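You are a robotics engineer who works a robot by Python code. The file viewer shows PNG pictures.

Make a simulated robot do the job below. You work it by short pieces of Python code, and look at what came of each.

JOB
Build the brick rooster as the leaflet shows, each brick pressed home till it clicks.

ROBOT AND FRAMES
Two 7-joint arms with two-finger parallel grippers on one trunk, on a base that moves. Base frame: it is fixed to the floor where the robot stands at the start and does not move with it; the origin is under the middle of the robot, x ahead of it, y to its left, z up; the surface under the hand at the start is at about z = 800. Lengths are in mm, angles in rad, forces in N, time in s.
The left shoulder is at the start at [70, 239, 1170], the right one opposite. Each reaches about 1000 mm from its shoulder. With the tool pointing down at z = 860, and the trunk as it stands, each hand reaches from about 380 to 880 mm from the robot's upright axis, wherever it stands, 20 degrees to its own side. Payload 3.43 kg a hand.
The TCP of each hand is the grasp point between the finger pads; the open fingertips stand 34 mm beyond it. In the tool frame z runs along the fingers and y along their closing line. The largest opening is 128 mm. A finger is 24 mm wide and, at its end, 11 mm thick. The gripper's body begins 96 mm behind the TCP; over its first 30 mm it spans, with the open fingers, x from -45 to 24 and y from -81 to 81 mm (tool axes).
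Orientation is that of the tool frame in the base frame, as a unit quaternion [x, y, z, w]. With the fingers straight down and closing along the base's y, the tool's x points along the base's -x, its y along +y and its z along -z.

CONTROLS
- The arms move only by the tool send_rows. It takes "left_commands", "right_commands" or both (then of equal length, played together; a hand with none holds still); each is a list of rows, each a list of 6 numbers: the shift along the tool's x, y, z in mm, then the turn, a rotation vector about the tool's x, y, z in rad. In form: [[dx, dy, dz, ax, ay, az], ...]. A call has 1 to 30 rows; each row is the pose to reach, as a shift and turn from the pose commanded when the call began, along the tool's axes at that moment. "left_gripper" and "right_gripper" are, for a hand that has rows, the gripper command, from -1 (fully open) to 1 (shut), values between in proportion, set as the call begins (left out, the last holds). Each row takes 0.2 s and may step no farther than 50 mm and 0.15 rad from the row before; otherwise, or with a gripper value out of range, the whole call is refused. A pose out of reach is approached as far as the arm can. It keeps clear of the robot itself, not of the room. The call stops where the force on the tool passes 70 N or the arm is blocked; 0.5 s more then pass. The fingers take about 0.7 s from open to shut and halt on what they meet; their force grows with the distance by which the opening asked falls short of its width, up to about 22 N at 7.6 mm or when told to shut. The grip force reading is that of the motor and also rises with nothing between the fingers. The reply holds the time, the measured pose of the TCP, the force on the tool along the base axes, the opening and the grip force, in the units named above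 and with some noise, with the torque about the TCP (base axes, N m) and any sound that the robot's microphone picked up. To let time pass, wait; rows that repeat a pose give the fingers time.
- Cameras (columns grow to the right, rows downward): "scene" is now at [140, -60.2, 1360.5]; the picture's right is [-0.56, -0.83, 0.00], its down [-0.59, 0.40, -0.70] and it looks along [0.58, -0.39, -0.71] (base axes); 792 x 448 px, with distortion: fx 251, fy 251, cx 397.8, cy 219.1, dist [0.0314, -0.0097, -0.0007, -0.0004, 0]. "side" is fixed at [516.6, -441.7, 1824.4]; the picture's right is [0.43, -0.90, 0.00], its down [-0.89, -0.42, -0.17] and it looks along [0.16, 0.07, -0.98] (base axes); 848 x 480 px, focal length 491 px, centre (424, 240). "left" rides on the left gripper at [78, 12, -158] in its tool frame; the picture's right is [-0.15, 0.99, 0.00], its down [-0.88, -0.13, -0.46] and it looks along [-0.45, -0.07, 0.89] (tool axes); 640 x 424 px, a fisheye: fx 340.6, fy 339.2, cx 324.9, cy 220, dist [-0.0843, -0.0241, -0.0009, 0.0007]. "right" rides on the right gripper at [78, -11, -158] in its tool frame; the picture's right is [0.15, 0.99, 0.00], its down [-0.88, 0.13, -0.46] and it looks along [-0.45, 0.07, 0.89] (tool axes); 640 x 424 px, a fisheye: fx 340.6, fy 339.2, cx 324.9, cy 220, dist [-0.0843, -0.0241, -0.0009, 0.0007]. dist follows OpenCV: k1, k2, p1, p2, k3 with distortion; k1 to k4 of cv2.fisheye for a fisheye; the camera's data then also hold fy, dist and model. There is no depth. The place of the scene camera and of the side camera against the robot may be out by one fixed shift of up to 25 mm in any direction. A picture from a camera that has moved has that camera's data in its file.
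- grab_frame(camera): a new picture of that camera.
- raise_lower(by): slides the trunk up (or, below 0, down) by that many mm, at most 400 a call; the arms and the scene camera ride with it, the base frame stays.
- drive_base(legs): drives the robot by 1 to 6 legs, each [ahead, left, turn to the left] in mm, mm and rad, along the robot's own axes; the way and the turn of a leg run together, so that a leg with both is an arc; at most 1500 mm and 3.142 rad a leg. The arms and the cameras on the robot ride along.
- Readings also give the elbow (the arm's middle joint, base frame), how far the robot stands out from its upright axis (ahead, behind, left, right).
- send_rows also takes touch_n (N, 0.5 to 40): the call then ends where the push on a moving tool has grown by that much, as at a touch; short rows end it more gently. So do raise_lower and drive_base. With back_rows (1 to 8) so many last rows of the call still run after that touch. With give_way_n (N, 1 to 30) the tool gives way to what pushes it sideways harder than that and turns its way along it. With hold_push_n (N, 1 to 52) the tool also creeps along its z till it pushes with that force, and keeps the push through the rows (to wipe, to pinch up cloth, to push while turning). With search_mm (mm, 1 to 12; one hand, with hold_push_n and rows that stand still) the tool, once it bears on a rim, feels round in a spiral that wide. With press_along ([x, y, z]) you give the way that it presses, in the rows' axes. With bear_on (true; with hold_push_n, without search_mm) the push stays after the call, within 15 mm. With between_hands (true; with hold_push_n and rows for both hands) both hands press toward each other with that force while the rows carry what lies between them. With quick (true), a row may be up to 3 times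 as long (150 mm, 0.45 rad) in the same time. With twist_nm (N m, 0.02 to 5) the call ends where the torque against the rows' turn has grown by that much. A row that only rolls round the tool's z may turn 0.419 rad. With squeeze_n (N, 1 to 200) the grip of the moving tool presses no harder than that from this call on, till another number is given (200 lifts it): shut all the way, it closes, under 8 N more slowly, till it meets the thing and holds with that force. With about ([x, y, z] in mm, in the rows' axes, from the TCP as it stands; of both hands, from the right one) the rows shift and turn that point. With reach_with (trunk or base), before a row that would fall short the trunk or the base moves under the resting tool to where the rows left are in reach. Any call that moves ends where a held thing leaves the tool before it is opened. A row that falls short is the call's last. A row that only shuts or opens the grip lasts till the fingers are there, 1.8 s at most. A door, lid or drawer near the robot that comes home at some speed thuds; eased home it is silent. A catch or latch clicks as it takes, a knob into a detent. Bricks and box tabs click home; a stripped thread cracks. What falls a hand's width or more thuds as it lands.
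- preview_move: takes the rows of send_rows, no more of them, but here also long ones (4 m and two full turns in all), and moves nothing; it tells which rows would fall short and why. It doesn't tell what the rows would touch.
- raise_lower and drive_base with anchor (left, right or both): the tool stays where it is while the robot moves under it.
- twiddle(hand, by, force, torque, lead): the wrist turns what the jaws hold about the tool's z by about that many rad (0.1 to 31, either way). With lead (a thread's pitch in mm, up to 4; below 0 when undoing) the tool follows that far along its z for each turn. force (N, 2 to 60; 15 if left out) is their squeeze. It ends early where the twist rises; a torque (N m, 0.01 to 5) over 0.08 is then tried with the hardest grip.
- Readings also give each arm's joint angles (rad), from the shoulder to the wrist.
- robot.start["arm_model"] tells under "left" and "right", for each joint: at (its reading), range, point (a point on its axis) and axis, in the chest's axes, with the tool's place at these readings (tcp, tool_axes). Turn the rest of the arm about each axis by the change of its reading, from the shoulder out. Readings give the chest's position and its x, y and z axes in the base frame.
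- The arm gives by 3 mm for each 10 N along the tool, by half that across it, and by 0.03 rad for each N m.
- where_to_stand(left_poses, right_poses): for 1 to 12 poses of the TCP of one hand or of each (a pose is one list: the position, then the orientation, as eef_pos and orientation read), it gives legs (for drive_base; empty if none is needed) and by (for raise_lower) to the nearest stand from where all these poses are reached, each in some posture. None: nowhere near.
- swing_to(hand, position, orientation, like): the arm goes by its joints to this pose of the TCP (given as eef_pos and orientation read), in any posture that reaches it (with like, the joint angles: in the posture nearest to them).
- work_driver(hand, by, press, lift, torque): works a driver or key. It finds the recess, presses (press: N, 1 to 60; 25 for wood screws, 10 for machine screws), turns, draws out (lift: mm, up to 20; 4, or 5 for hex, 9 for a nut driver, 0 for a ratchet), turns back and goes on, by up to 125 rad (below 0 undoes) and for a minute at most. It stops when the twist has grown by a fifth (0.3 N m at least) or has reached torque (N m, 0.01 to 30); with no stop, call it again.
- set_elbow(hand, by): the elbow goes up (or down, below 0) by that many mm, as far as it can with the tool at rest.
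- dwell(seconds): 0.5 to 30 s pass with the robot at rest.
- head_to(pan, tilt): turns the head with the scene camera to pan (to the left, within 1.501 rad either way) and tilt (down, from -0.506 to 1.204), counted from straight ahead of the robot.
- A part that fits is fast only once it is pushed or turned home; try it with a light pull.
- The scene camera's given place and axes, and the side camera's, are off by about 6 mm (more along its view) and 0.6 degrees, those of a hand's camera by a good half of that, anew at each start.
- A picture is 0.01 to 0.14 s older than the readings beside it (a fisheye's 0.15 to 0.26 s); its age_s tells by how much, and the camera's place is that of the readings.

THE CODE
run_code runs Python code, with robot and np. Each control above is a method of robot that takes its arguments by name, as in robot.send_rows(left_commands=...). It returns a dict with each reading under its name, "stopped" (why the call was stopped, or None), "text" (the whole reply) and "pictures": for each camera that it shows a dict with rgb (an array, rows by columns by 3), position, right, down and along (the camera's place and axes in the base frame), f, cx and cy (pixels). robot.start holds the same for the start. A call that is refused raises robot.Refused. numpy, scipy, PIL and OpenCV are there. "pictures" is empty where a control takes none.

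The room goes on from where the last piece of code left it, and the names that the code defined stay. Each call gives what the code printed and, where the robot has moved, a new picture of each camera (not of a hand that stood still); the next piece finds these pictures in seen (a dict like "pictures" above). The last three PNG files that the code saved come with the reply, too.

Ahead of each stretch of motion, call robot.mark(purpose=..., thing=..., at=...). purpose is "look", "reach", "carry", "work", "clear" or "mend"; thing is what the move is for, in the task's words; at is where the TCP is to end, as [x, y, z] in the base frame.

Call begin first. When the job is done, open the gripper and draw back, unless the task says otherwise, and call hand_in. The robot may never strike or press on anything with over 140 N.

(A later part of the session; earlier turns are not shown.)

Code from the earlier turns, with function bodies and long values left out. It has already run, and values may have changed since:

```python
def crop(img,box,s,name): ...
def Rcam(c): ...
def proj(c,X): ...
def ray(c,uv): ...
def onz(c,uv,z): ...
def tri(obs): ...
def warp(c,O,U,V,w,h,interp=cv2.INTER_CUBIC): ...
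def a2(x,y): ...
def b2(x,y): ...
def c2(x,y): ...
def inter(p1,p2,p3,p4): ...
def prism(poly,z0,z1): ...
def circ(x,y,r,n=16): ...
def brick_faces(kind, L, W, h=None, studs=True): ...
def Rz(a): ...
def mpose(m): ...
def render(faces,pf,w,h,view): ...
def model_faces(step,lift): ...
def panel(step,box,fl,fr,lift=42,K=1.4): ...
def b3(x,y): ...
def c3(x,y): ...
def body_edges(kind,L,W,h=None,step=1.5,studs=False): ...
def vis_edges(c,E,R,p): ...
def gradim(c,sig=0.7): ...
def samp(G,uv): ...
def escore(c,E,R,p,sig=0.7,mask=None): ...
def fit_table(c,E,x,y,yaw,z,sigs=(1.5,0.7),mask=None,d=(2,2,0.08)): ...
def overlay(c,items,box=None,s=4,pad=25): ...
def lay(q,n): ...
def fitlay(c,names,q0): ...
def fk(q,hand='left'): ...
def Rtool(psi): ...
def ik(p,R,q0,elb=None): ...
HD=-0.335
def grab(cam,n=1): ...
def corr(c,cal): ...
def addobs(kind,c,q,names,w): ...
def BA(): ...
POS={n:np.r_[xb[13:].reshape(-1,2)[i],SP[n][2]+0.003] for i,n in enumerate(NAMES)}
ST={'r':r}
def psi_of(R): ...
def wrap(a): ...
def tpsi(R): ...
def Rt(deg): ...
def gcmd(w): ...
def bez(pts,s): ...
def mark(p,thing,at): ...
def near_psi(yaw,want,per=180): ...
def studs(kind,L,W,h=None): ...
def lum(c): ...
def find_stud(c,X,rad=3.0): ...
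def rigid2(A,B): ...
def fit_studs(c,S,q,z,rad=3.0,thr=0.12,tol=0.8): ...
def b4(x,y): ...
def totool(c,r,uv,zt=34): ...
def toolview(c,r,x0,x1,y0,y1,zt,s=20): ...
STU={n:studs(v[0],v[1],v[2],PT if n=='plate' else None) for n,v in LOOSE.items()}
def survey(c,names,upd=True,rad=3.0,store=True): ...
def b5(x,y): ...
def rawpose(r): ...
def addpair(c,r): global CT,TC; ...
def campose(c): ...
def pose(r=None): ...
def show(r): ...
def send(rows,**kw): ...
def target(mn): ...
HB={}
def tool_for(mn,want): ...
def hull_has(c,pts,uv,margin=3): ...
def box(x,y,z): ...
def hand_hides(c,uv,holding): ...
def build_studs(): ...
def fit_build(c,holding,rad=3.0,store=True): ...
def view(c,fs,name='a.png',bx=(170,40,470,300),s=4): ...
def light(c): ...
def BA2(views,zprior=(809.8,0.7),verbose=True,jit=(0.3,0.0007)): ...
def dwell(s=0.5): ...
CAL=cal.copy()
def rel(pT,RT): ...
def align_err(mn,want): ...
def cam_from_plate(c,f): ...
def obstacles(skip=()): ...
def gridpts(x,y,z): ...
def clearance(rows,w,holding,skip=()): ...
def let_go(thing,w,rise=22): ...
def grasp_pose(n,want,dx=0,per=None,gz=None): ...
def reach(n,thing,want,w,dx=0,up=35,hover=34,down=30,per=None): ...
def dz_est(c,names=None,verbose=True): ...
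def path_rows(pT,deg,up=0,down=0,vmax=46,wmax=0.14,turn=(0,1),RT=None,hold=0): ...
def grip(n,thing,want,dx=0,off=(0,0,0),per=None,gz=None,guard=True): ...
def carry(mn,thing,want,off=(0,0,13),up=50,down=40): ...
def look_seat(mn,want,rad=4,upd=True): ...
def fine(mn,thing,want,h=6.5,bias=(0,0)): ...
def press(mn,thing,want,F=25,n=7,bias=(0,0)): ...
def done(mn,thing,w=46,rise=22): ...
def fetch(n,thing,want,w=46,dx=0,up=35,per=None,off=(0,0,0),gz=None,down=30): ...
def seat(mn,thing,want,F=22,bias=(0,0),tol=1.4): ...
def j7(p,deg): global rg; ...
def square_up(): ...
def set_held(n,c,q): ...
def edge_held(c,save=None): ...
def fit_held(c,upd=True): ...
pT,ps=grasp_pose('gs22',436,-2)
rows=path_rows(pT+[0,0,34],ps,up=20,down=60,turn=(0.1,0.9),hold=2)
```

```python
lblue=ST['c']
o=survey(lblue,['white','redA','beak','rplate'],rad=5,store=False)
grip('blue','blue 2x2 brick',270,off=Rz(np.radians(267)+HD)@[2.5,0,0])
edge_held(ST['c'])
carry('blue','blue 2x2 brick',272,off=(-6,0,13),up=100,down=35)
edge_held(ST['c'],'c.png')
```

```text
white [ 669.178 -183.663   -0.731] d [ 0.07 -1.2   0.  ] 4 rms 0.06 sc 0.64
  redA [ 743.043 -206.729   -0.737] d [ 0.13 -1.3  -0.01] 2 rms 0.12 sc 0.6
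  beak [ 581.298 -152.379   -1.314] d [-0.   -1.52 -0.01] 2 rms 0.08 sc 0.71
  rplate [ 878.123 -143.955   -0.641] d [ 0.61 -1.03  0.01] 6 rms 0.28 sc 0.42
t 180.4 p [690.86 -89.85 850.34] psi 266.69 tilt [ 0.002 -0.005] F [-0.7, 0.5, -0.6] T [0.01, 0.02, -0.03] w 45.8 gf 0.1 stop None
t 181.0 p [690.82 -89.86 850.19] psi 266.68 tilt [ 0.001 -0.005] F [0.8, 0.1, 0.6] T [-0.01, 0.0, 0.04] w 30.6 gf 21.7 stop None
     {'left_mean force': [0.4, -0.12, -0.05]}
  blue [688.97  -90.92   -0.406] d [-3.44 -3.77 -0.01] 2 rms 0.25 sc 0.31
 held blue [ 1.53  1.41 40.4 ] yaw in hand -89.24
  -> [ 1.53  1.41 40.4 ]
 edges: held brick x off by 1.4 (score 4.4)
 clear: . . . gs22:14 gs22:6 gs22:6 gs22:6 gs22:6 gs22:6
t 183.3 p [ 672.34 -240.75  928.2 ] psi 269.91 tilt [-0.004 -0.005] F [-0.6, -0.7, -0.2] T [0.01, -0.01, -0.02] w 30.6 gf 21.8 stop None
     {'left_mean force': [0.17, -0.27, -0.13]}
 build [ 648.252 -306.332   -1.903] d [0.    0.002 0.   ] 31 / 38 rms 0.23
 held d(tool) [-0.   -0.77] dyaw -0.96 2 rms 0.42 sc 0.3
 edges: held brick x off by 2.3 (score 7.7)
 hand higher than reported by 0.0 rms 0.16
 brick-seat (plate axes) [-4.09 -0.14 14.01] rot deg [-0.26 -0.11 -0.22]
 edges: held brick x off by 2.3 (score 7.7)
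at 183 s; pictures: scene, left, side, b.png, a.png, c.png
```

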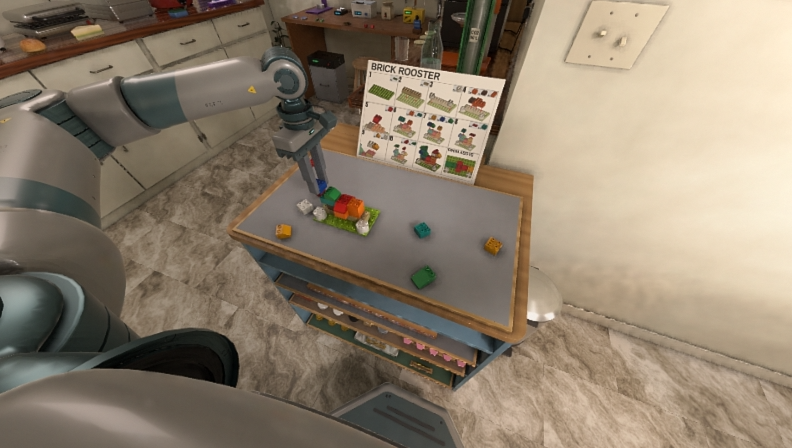

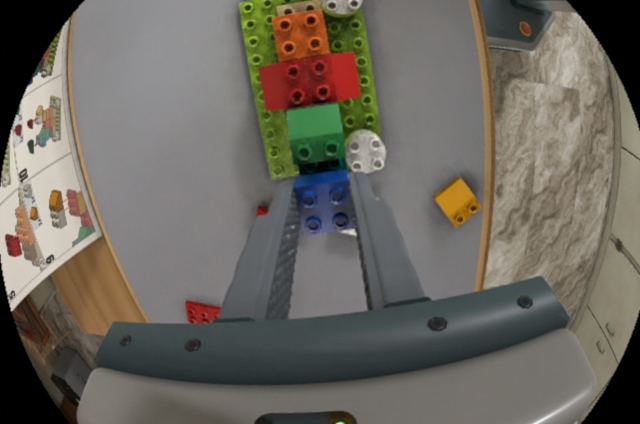

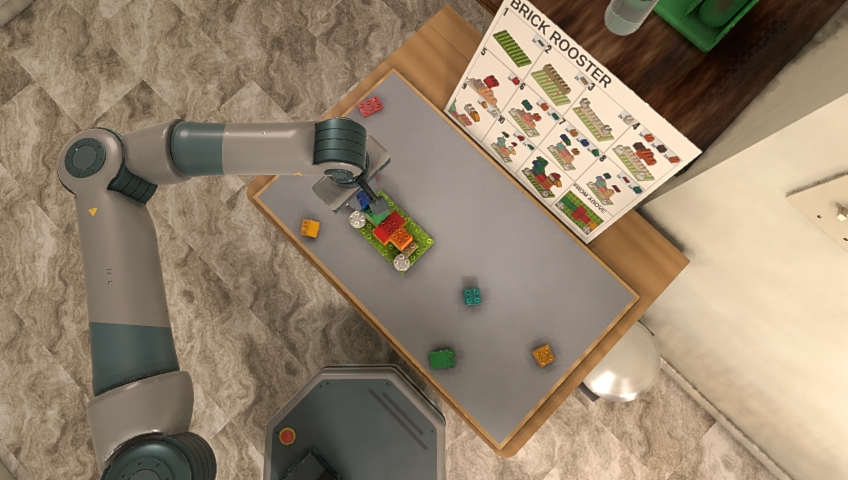

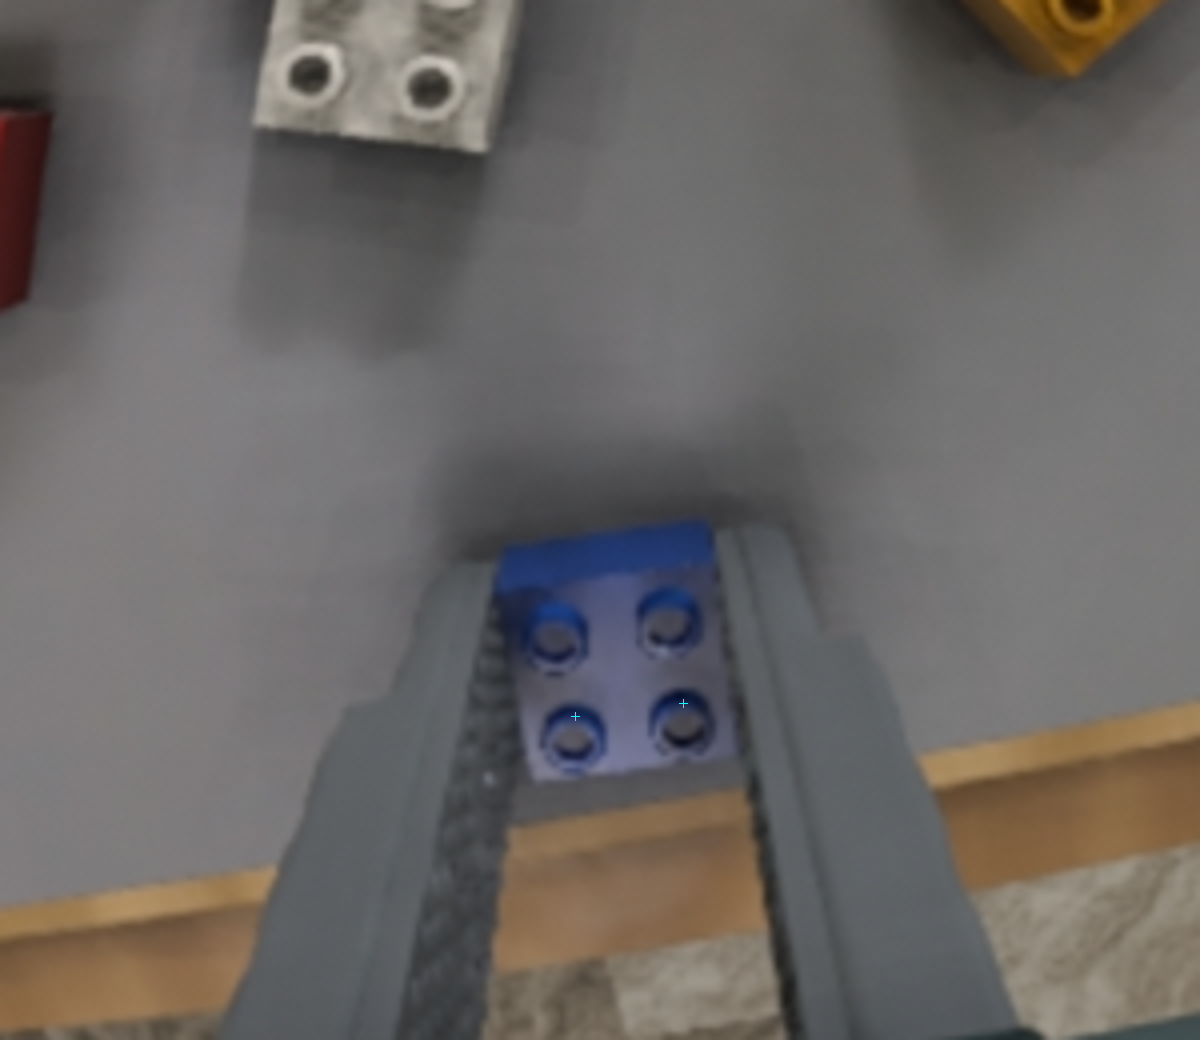

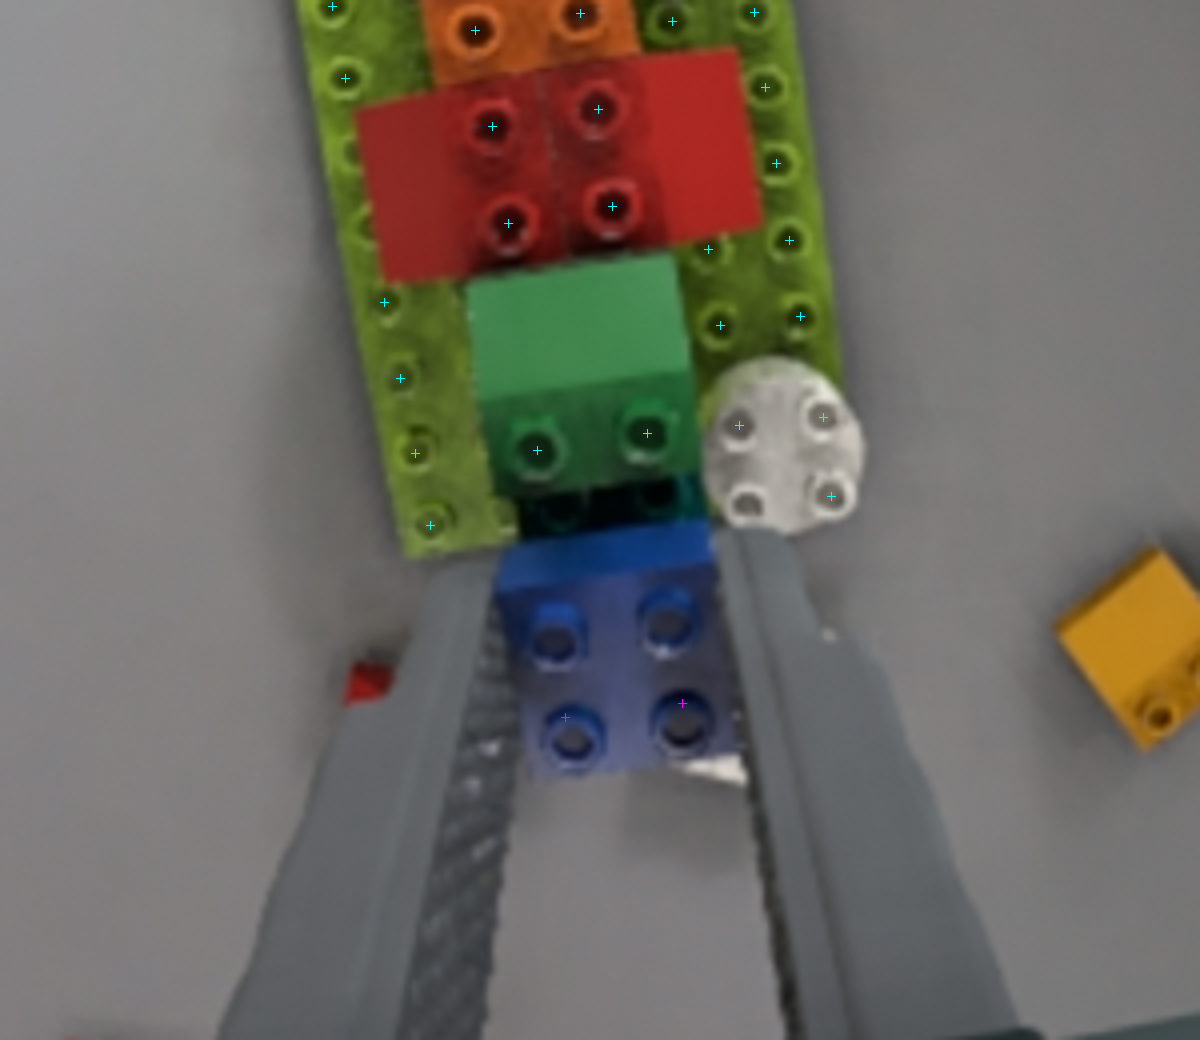

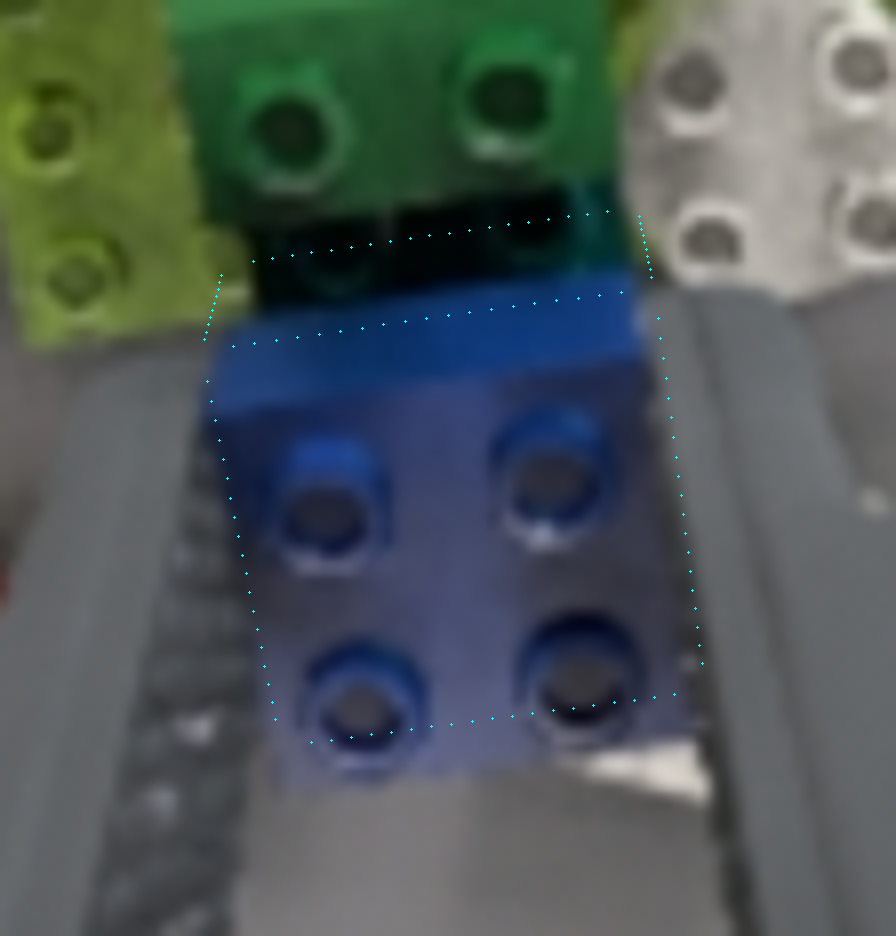

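```python
def held_from_px(c,px):
    p,R=campose(c); cc=corr(c,CAL); d=ray(cc,[(170+x/4-0.5,40+y/4-0.5) for x,y in px])@R; o=R.T@(cc['position']-p)
    zt=HB['p'][2]-STU[HB['n']][0,2]; return o+d*((zt-o[2])/d[:,2])[:,None]
A=held_from_px(ST['c'],[(555,641),(668,626),(573,742),(682,727)]); print(A,A.mean(0))
HB['p'][:2]=[A.mean(0)[0],0.4]
edge_held(ST['c'],'c.png')
_fh2=fit_held
def fit_held(c,upd=True): return _fh2(c,upd and HB['n']!='blue')
e=look_seat('blue',272)
```

```text
[[  5.836  -7.495  16.698]
 [  5.752   8.365  16.698]
 [-10.307  -7.626  16.698]
 [-10.222   8.246  16.698]] [-2.235  0.372 16.698]
 edges: held brick x off by -0.6 (score 9.1)
 build [ 648.253 -306.33    -1.903] d [-0.  0. -0.] 31 / 38 rms 0.23
 held d(tool) [-0.74  0.19] dyaw -0.56 3 rms 0.14 sc 0.31
 edges: held brick x off by -0.6 (score 9.2)
 hand higher than reported by 0.0 rms 0.16
 brick-seat (plate axes) [-7.85  0.88 13.99] rot deg [-0.26 -0.11 -0.23]
at 183 s; pictures: c.png, a.png
```

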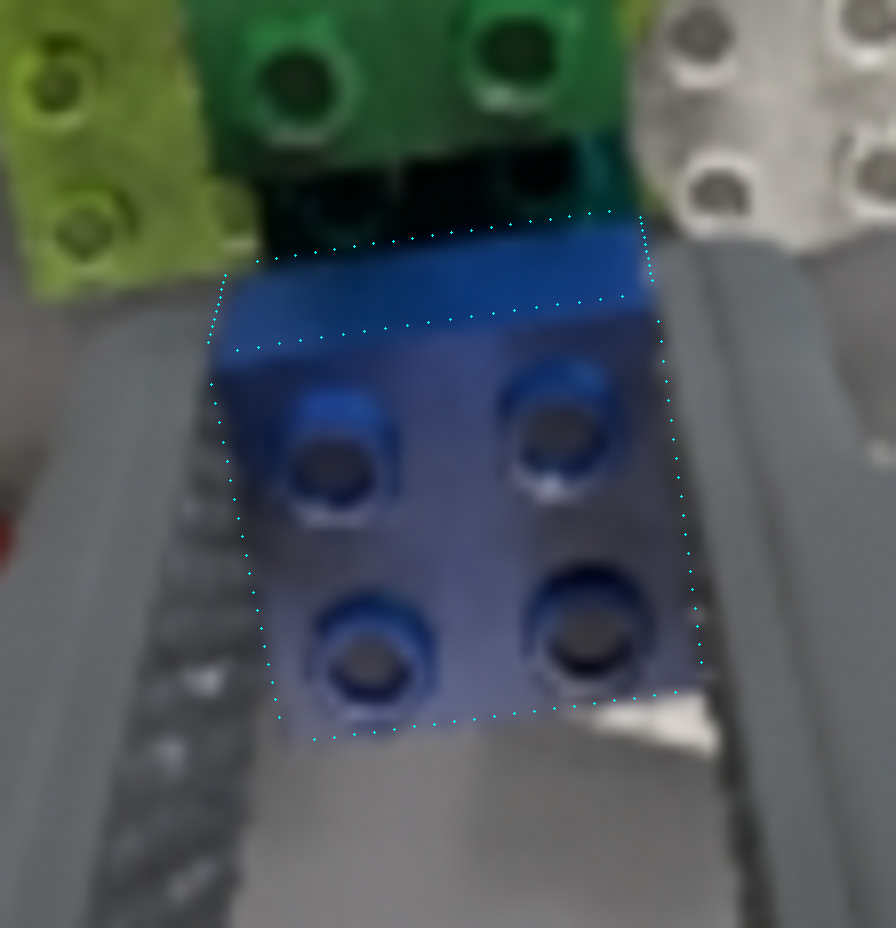

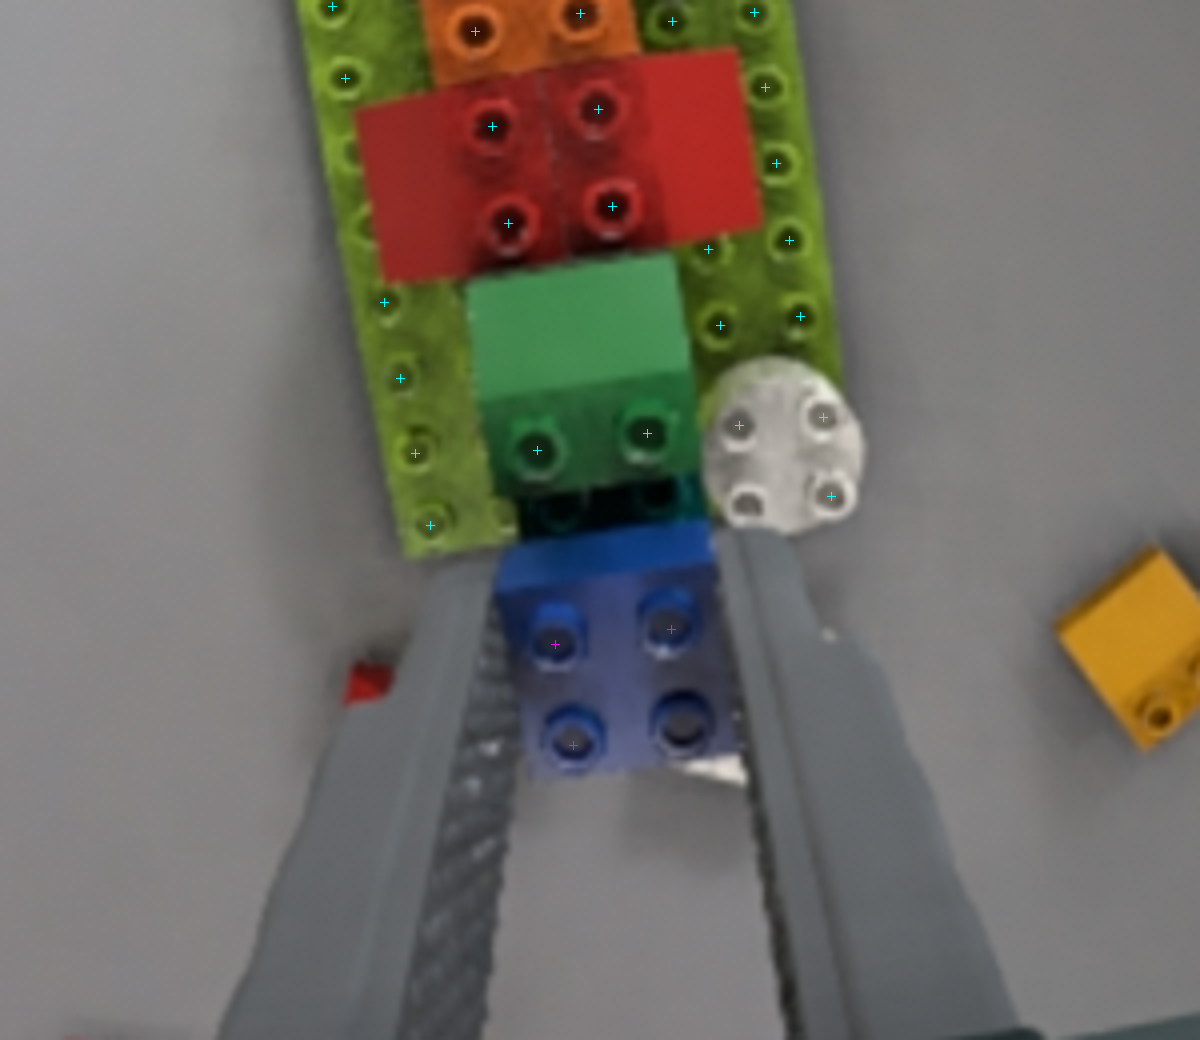

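```python
HB['p'][0]=-2.7
ok=seat('blue','blue 2x2 brick',272,F=12,bias=(-0.2,0))
```

```text
t 184.4 p [ 669.38 -247.98  920.98] psi 269.96 tilt [ 0.006 -0.003] F [0.2, 0.6, -0.6] T [0.01, 0.01, -0.01] w 30.6 gf 22.0 stop None
     {'left_mean force': [0.05, -0.04, 0.2]}
 build [ 649.139 -306.934   -1.903] d [ 0.001 -0.    -0.   ] 31 / 35 rms 0.25
 held d(tool) [-0.39  0.21] dyaw -0.32 4 rms 0.22 sc 0.32
 edges: held brick x off by -0.2 (score 6.3)
 hand higher than reported by 0.5 rms 0.16
 brick-seat (plate axes) [-1.   -0.21  6.78] rot deg [ 0.22  0.18 -0.21]
t 186.0 p [ 668.8  -248.35  913.36] psi 269.86 tilt [ 0.003 -0.005] F [-3.0, 1.8, 13.2] T [-0.04, 0.15, -0.04] w 30.6 gf 22.0 stop None
     {'left_mean force': [-2.54, 1.05, 8.47], 'heard': 'click'}
 build [ 648.399 -306.211   -1.904] d [ 0.    -0.001  0.   ] 31 / 35 rms 0.39
 held d(tool) [-0.39  0.16] dyaw -0.54 4 rms 0.21 sc 0.32
 edges: held brick x off by -0.1 (score 5.8)
 hand higher than reported by 1.5 rms 0.15
 brick-seat (plate axes) [ 0.09  0.17 -0.84] rot deg [ 0.12  0.03 -0.26]
CLICK dz -0.8
at 186 s; pictures: scene, left, side, a.png
```

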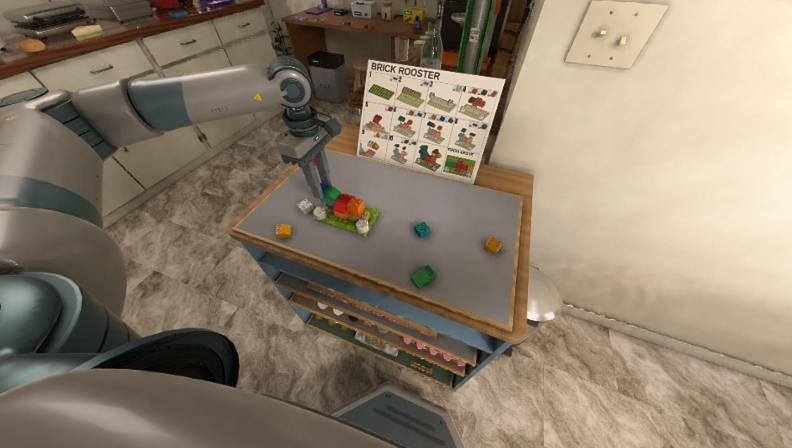

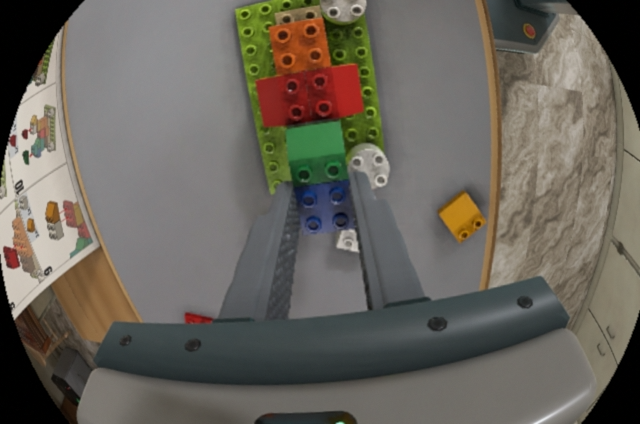

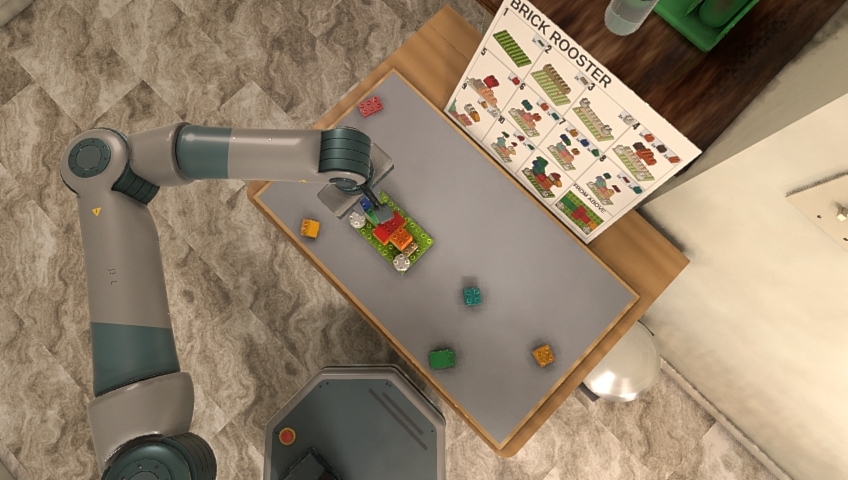

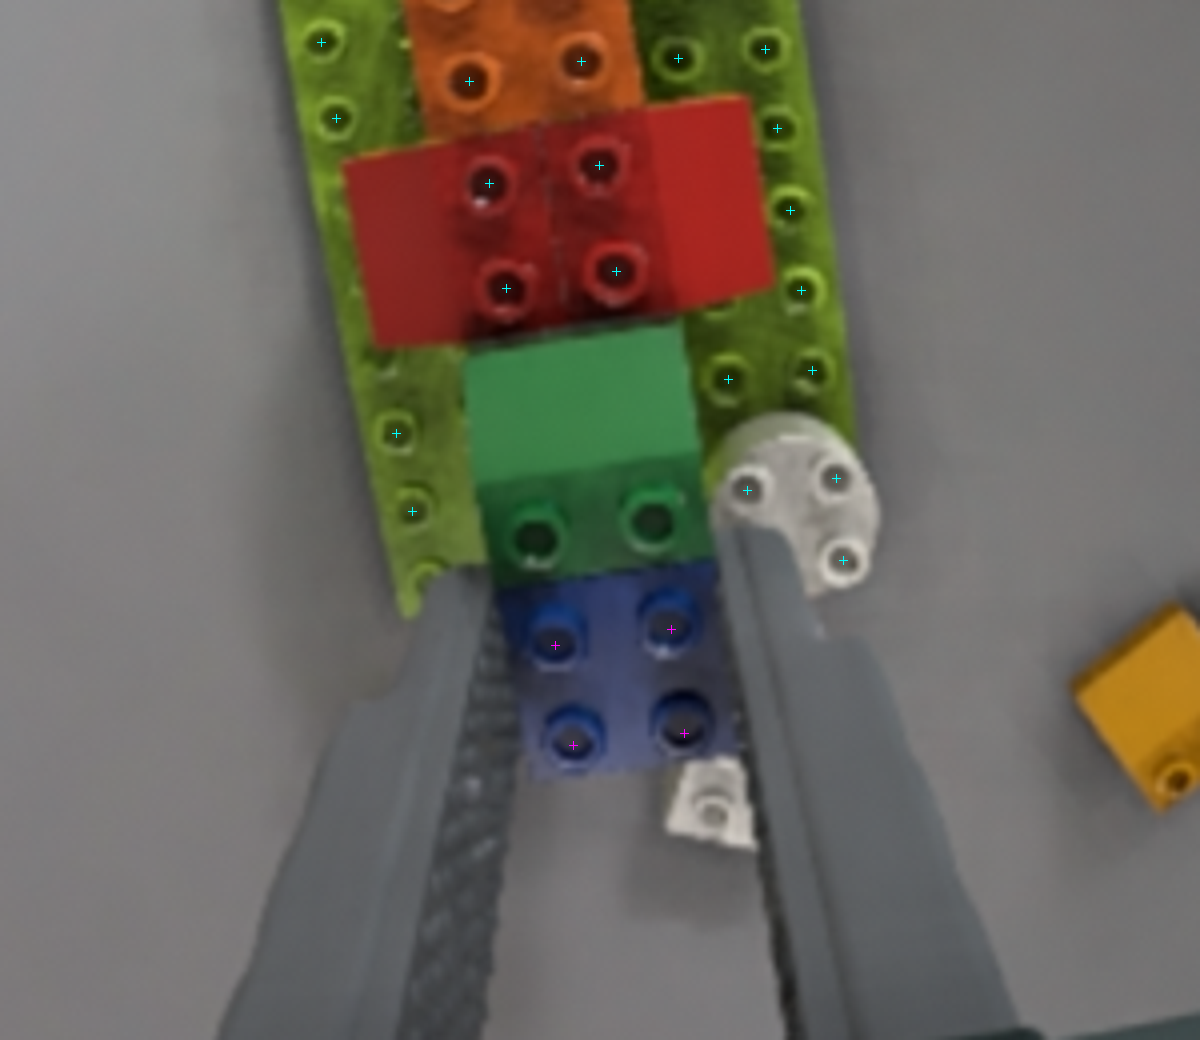

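```python
def fetch(n,thing,want,w=46,dx=0,up=35,per=None,off=(0,0,0),gz=None,down=30):
    q0=POS[n].copy(); o=reach(n,thing,want,w,dx,up=up,per=per,down=down)
    assert n in o and len(o[n]['idx'])>=max(2,len(STU[n])-1) and np.linalg.norm(POS[n][:2]-q0[:2])<5,'brick not where expected'
    grip(n,thing,want,dx,off,per,gz)
    x=edge_held(ST['c']); assert abs(HB['p'][1]-0.4)<0.6 and abs(x)<1.3,'check the held pose'
done('blue','blue 2x2 brick',w=44)
fetch('yel','yellow 2x2 brick',255,up=25,down=85)
carry('yel','yellow 2x2 brick',272,off=(1,0,13),up=95,down=30)
ok=seat('yel','yellow 2x2 brick',272,F=21)
```

```text
t 186.7 p [ 668.83 -248.38  913.46] psi 269.83 tilt [ 0.004 -0.004] F [-0.3, -1.0, -0.1] T [-0.04, 0.03, -0.02] w 30.6 gf 22.1 stop None
t 187.9 p [ 669.37 -248.05  937.19] psi 269.90 tilt [ 0.004 -0.004] F [-0.9, -0.2, 0.5] T [0.0, -0.01, 0.01] w 43.7 gf 0.0 stop None
 clear: blue:11 . . . . . . . . . . . . . . . .
t 192.2 p [ 554.69 -687.85  882.41] psi 250.94 tilt [-0.002  0.004] F [0.1, 0.6, 0.5] T [0.01, -0.02, 0.0] w 45.8 gf 0.1 stop None
     {'left_mean force': [0.01, -0.19, -0.03]}
  yel [ 550.55  -690.096   -0.656] d [-3.28 -2.51  0.01] 4 rms 0.15 sc 0.46
t 194.0 p [ 551.77 -690.67  849.58] psi 251.34 tilt [-0.003 -0.001] F [0.3, 0.0, 0.5] T [0.04, 0.01, 0.01] w 45.8 gf 0.1 stop None
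t 194.6 p [ 551.56 -690.78  850.15] psi 251.62 tilt [-0.001  0.   ] F [0.1, -1.3, 0.2] T [-0.01, 0.0, -0.03] w 30.8 gf 21.7 stop None
     {'left_mean force': [0.11, 0.13, -0.02]}
  yel [ 551.274 -690.494   -0.664] d [ 0.72 -0.4  -0.01] 4 rms 0.18 sc 0.47
 held yel [-0.07  0.34 40.35] yaw in hand -89.52
  -> [-0.07  0.34 40.35]
 edges: held brick x off by -0.4 (score 11.7)
 clear: . . . . . . . . orA:14 orA:9 orA:9 orA:9 orA:9
t 198.1 p [ 636.14 -335.23  926.34] psi 270.06 tilt [ 0.002 -0.008] F [-0.5, 0.8, -0.4] T [0.04, 0.02, 0.02] w 30.8 gf 22.0 stop None
     {'left_mean force': [-0.12, -0.02, 0.0]}
 build [ 647.968 -306.363   -1.905] d [ 0.06  -0.041 -0.   ] 19 / 19 rms 0.27
 held d(tool) [0.06 0.03] dyaw -0.11 4 rms 0.21 sc 0.51
 edges: held brick x off by -0.2 (score 10.7)
 hand higher than reported by 0.5 rms 0.19
 brick-seat (plate axes) [-0.59 -1.91 12.19] rot deg [ 0.32 -0.36  0.01]
t 199.2 p [ 637.79 -337.36  920.3 ] psi 270.01 tilt [0.001 0.005] F [0.0, -0.1, -0.9] T [0.0, 0.0, -0.01] w 30.8 gf 22.2 stop None
     {'left_mean force': [0.44, 0.26, -0.12]}
 build [ 648.351 -305.816   -1.903] d [ 0.077 -0.045 -0.001] 16 / 19 rms 0.23
 held d(tool) [-0.    0.01] dyaw -0.23 4 rms 0.24 sc 0.51
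 edges: held brick x off by -0.6 (score 9.4)
 hand higher than reported by 0.5 rms 0.15
 brick-seat (plate axes) [ 1.04 -0.09  6.15] rot deg [ 0.05  0.32 -0.13]
t 200.9 p [ 637.89 -336.1   912.74] psi 270.26 tilt [-0.     0.003] F [-1.1, 0.2, 19.9] T [0.05, 0.01, -0.03] w 30.8 gf 22.0 stop None
     {'left_mean force': [-0.73, 1.01, 15.91], 'heard': 'click'}
 build [ 647.579 -305.812   -1.901] d [ 0.026 -0.039 -0.001] 18 / 19 rms 0.29
 held d(tool) [-0.08 -0.01] dyaw -0.24 4 rms 0.23 sc 0.52
 edges: held brick x off by -0.5 (score 9.2)
 hand higher than reported by 1.0 rms 0.17
 brick-seat (plate axes) [-0.34  0.24 -1.4 ] rot deg [ 0.01  0.2  -0.01]
CLICK dz -1.4
at 201 s; pictures: scene, left, side, b.png, a.png
```

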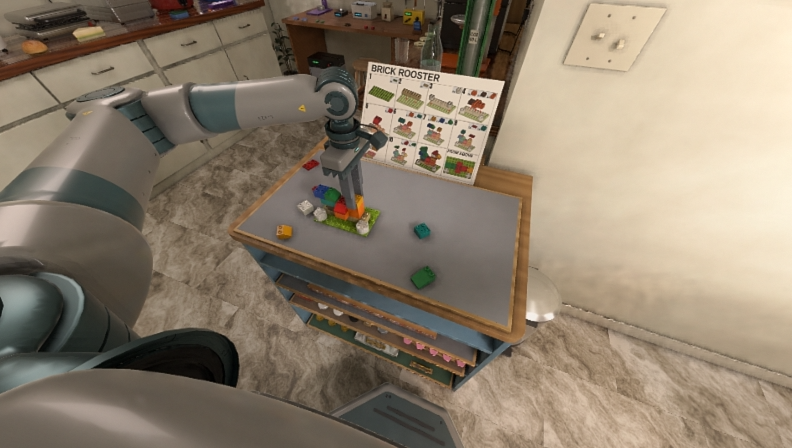

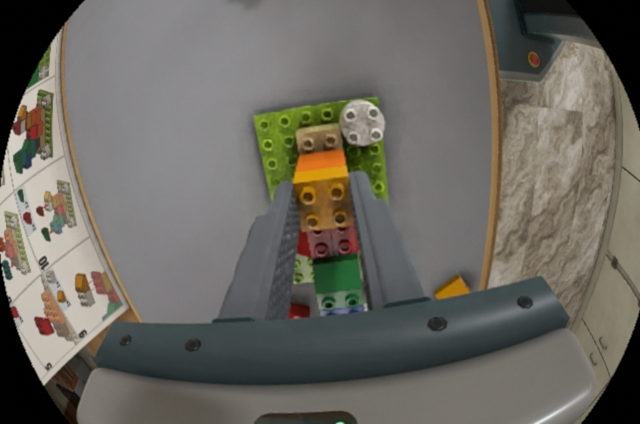

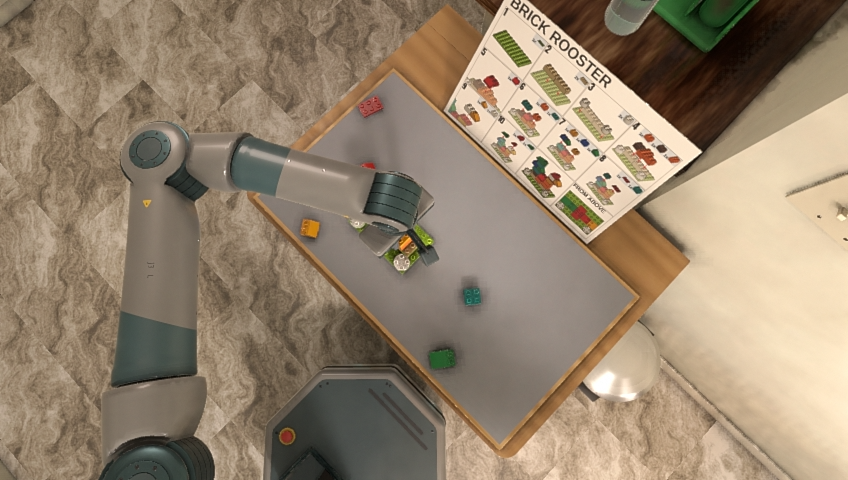

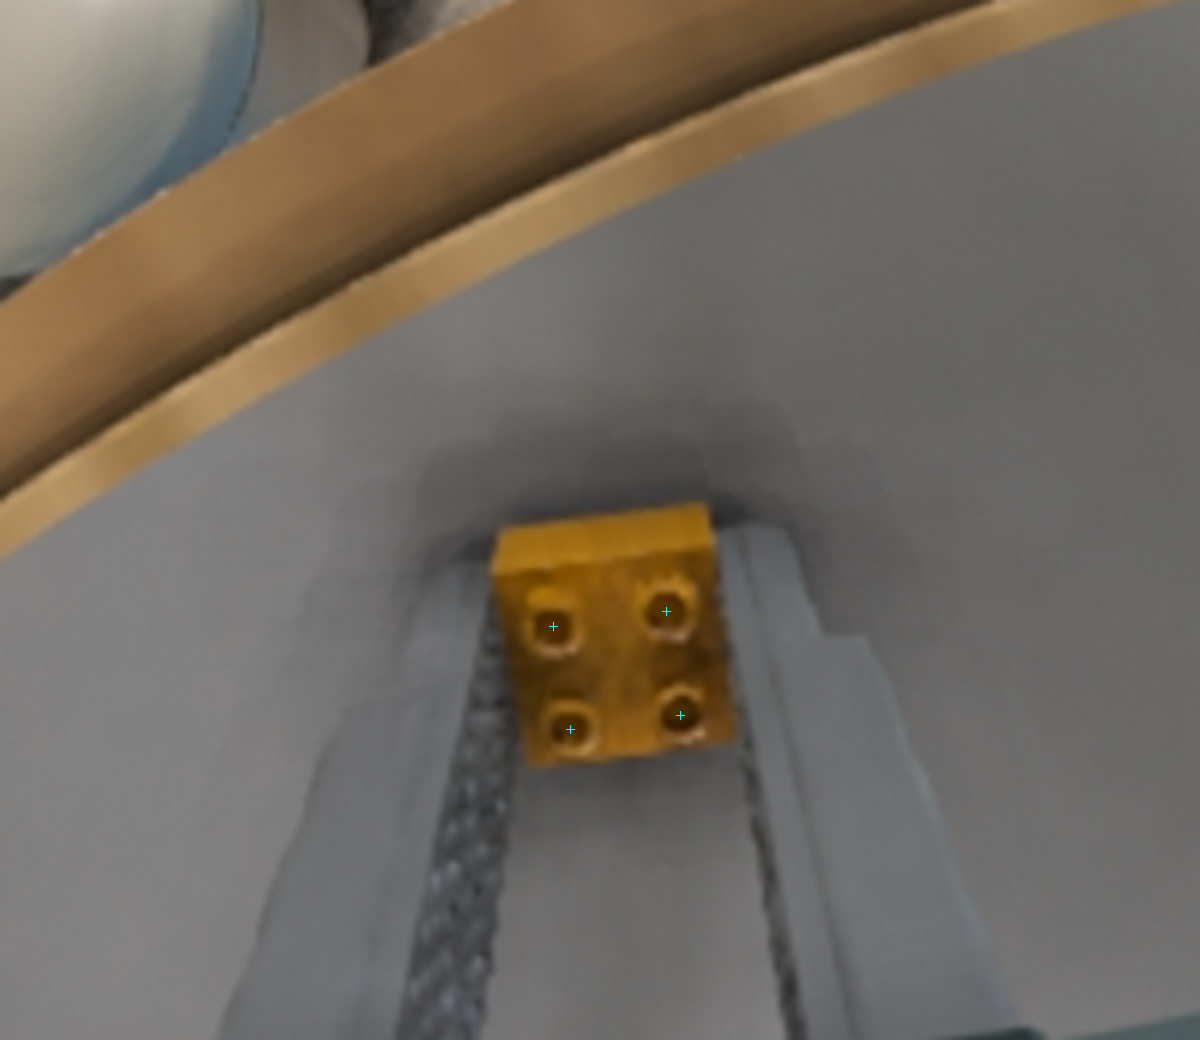

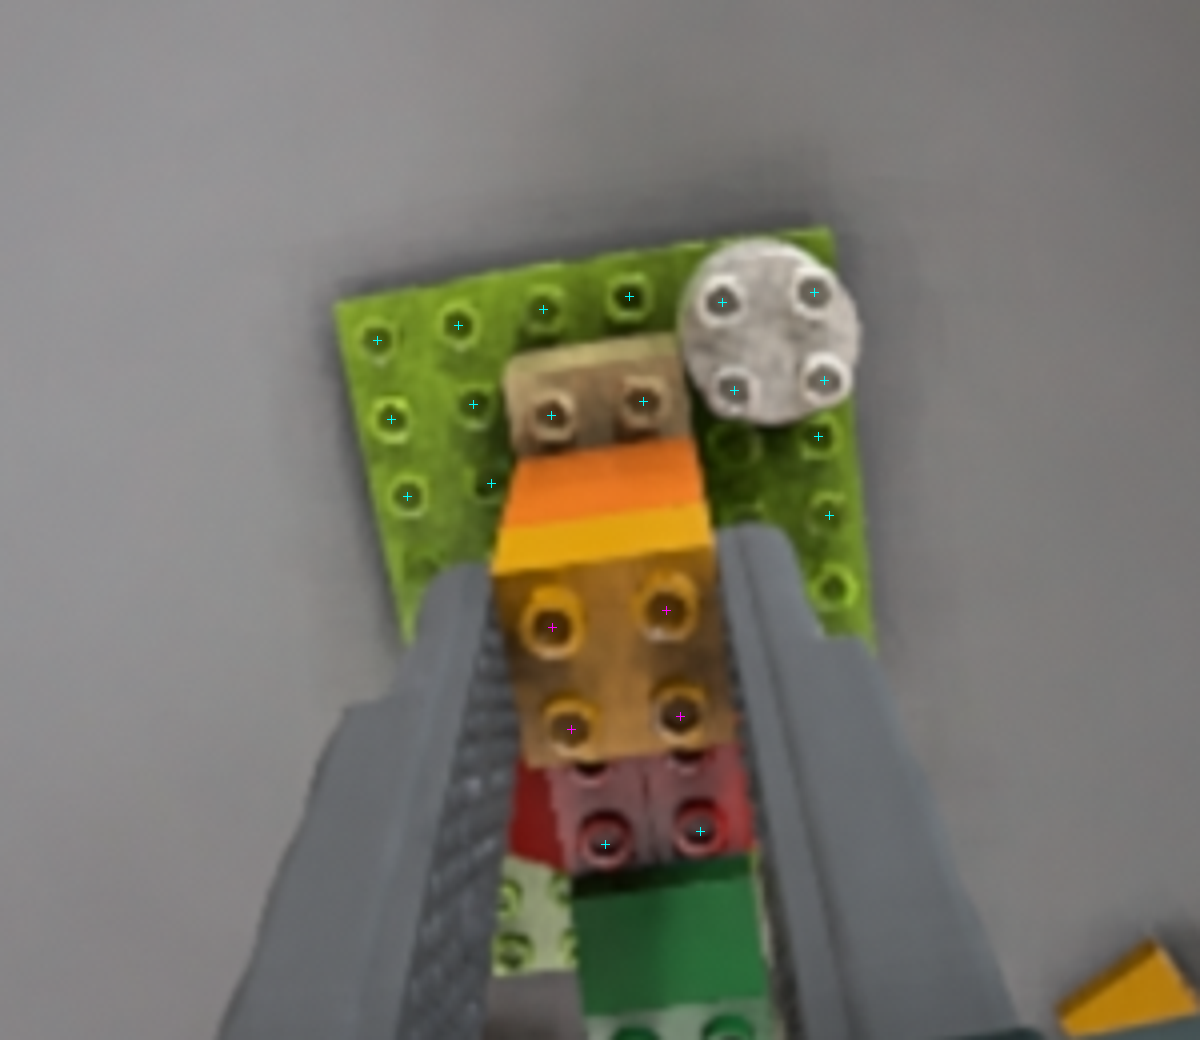

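```python
done('yel','yellow 2x2 brick')
fetch('teal22','teal 2x2 brick',240,up=20,down=65)
carry('teal22','teal 2x2 brick',272,off=(1,0,13),up=130,down=35)
ok=seat('teal22','teal 2x2 brick',272,F=19)
```

```text
t 201.5 p [ 639.39 -336.07  913.43] psi 270.25 tilt [-0.002  0.002] F [-1.3, -1.5, 2.3] T [-0.05, -0.12, 0.0] w 30.8 gf 22.0 stop None
t 202.9 p [ 640.58 -337.38  934.36] psi 270.18 tilt [-0.002 -0.   ] F [1.0, 0.1, 0.0] T [0.01, 0.0, 0.0] w 45.5 gf 0.0 stop None
 clear: yel:7 . . . . . . . . . . .
t 205.4 p [ 594.   -512.18  884.67] psi 230.20 tilt [-0.003  0.004] F [-0.3, 0.2, 0.1] T [0.0, 0.0, 0.0] w 45.5 gf 0.1 stop None
     {'left_mean force': [-0.04, 0.16, 0.26]}
  teal22 [ 596.256 -513.895   -1.038] d [ 0.06 -1.29 -0.01] 4 rms 0.07 sc 0.49
t 207.3 p [ 596.23 -513.07  849.71] psi 229.89 tilt [-0.    -0.001] F [0.4, 0.1, -0.2] T [-0.01, 0.0, 0.02] w 45.5 gf 0.0 stop None
t 207.8 p [ 597.24 -514.53  849.32] psi 229.84 tilt [0.001 0.   ] F [-0.2, -0.6, 0.0] T [0.03, 0.03, -0.01] w 30.5 gf 21.6 stop None
     {'left_mean force': [0.09, -0.03, 0.03]}
  teal22 [ 596.479 -514.484   -1.027] d [ 0.22 -0.59  0.01] 4 rms 0.13 sc 0.42
 held teal22 [ 0.67  0.44 39.52] yaw in hand -90.49
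  -> [ 0.67  0.44 39.52]
 edges: held brick x off by -0.7 (score 8.0)
 clear: . . . . . . . blue:13 blue:9 blue:8 blue:8 blue:8
t 210.7 p [ 662.86 -259.34  945.7 ] psi 269.92 tilt [ 0.005 -0.002] F [-0.5, 0.0, 0.1] T [0.03, 0.02, 0.01] w 30.5 gf 22.1 stop None
     {'left_mean force': [0.01, -0.07, 0.08]}
 build [ 648.281 -305.816   -1.904] d [ 0.011 -0.007  0.   ] 33 / 33 rms 0.33
 held d(tool) [-0.19 -0.03] dyaw 0.34 4 rms 0.12 sc 0.44
 edges: held brick x off by -0.3 (score 8.8)
 hand higher than reported by 1.0 rms 0.17
 brick-seat (plate axes) [-0.2  -1.6  13.18] rot deg [ 0.32 -0.06 -0.18]
t 211.8 p [ 665.37 -258.65  940.13] psi 270.36 tilt [-0.003  0.004] F [-1.0, -0.5, -0.6] T [-0.01, 0.03, -0.02] w 30.5 gf 22.2 stop None
     {'left_mean force': [-0.07, -0.01, -0.14]}
 build [ 648.851 -304.572   -1.903] d [ 0.    -0.003 -0.   ] 33 / 33 rms 0.25
 held d(tool) [-0.    0.02] dyaw 0.20 4 rms 0.14 sc 0.45
 edges: held brick x off by -0.5 (score 8.9)
 hand higher than reported by 0.0 rms 0.18
 brick-seat (plate axes) [-0.44  0.03  7.61] rot deg [-0.28  0.13  0.21]
t 213.5 p [ 665.46 -259.03  931.67] psi 270.29 tilt [0.001 0.003] F [0.7, 1.7, 18.1] T [-0.04, 0.0, -0.07] w 30.5 gf 21.5 stop None
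     {'left_mean force': [0.25, 1.44, 14.94], 'heard': 'click'}
 build [ 649.345 -304.613   -1.904] d [-0.001  0.001  0.   ] 33 / 34 rms 0.38
 held d(tool) [-0.13  0.06] dyaw 0.34 4 rms 0.16 sc 0.43
 edges: held brick x off by -0.3 (score 9.7)
 hand higher than reported by 1.5 rms 0.17
 brick-seat (plate axes) [ 0.02 -0.13 -0.85] rot deg [-0.04  0.12  0.2 ]
CLICK dz -0.8
at 214 s; pictures: scene, left, side, b.png, a.png
```

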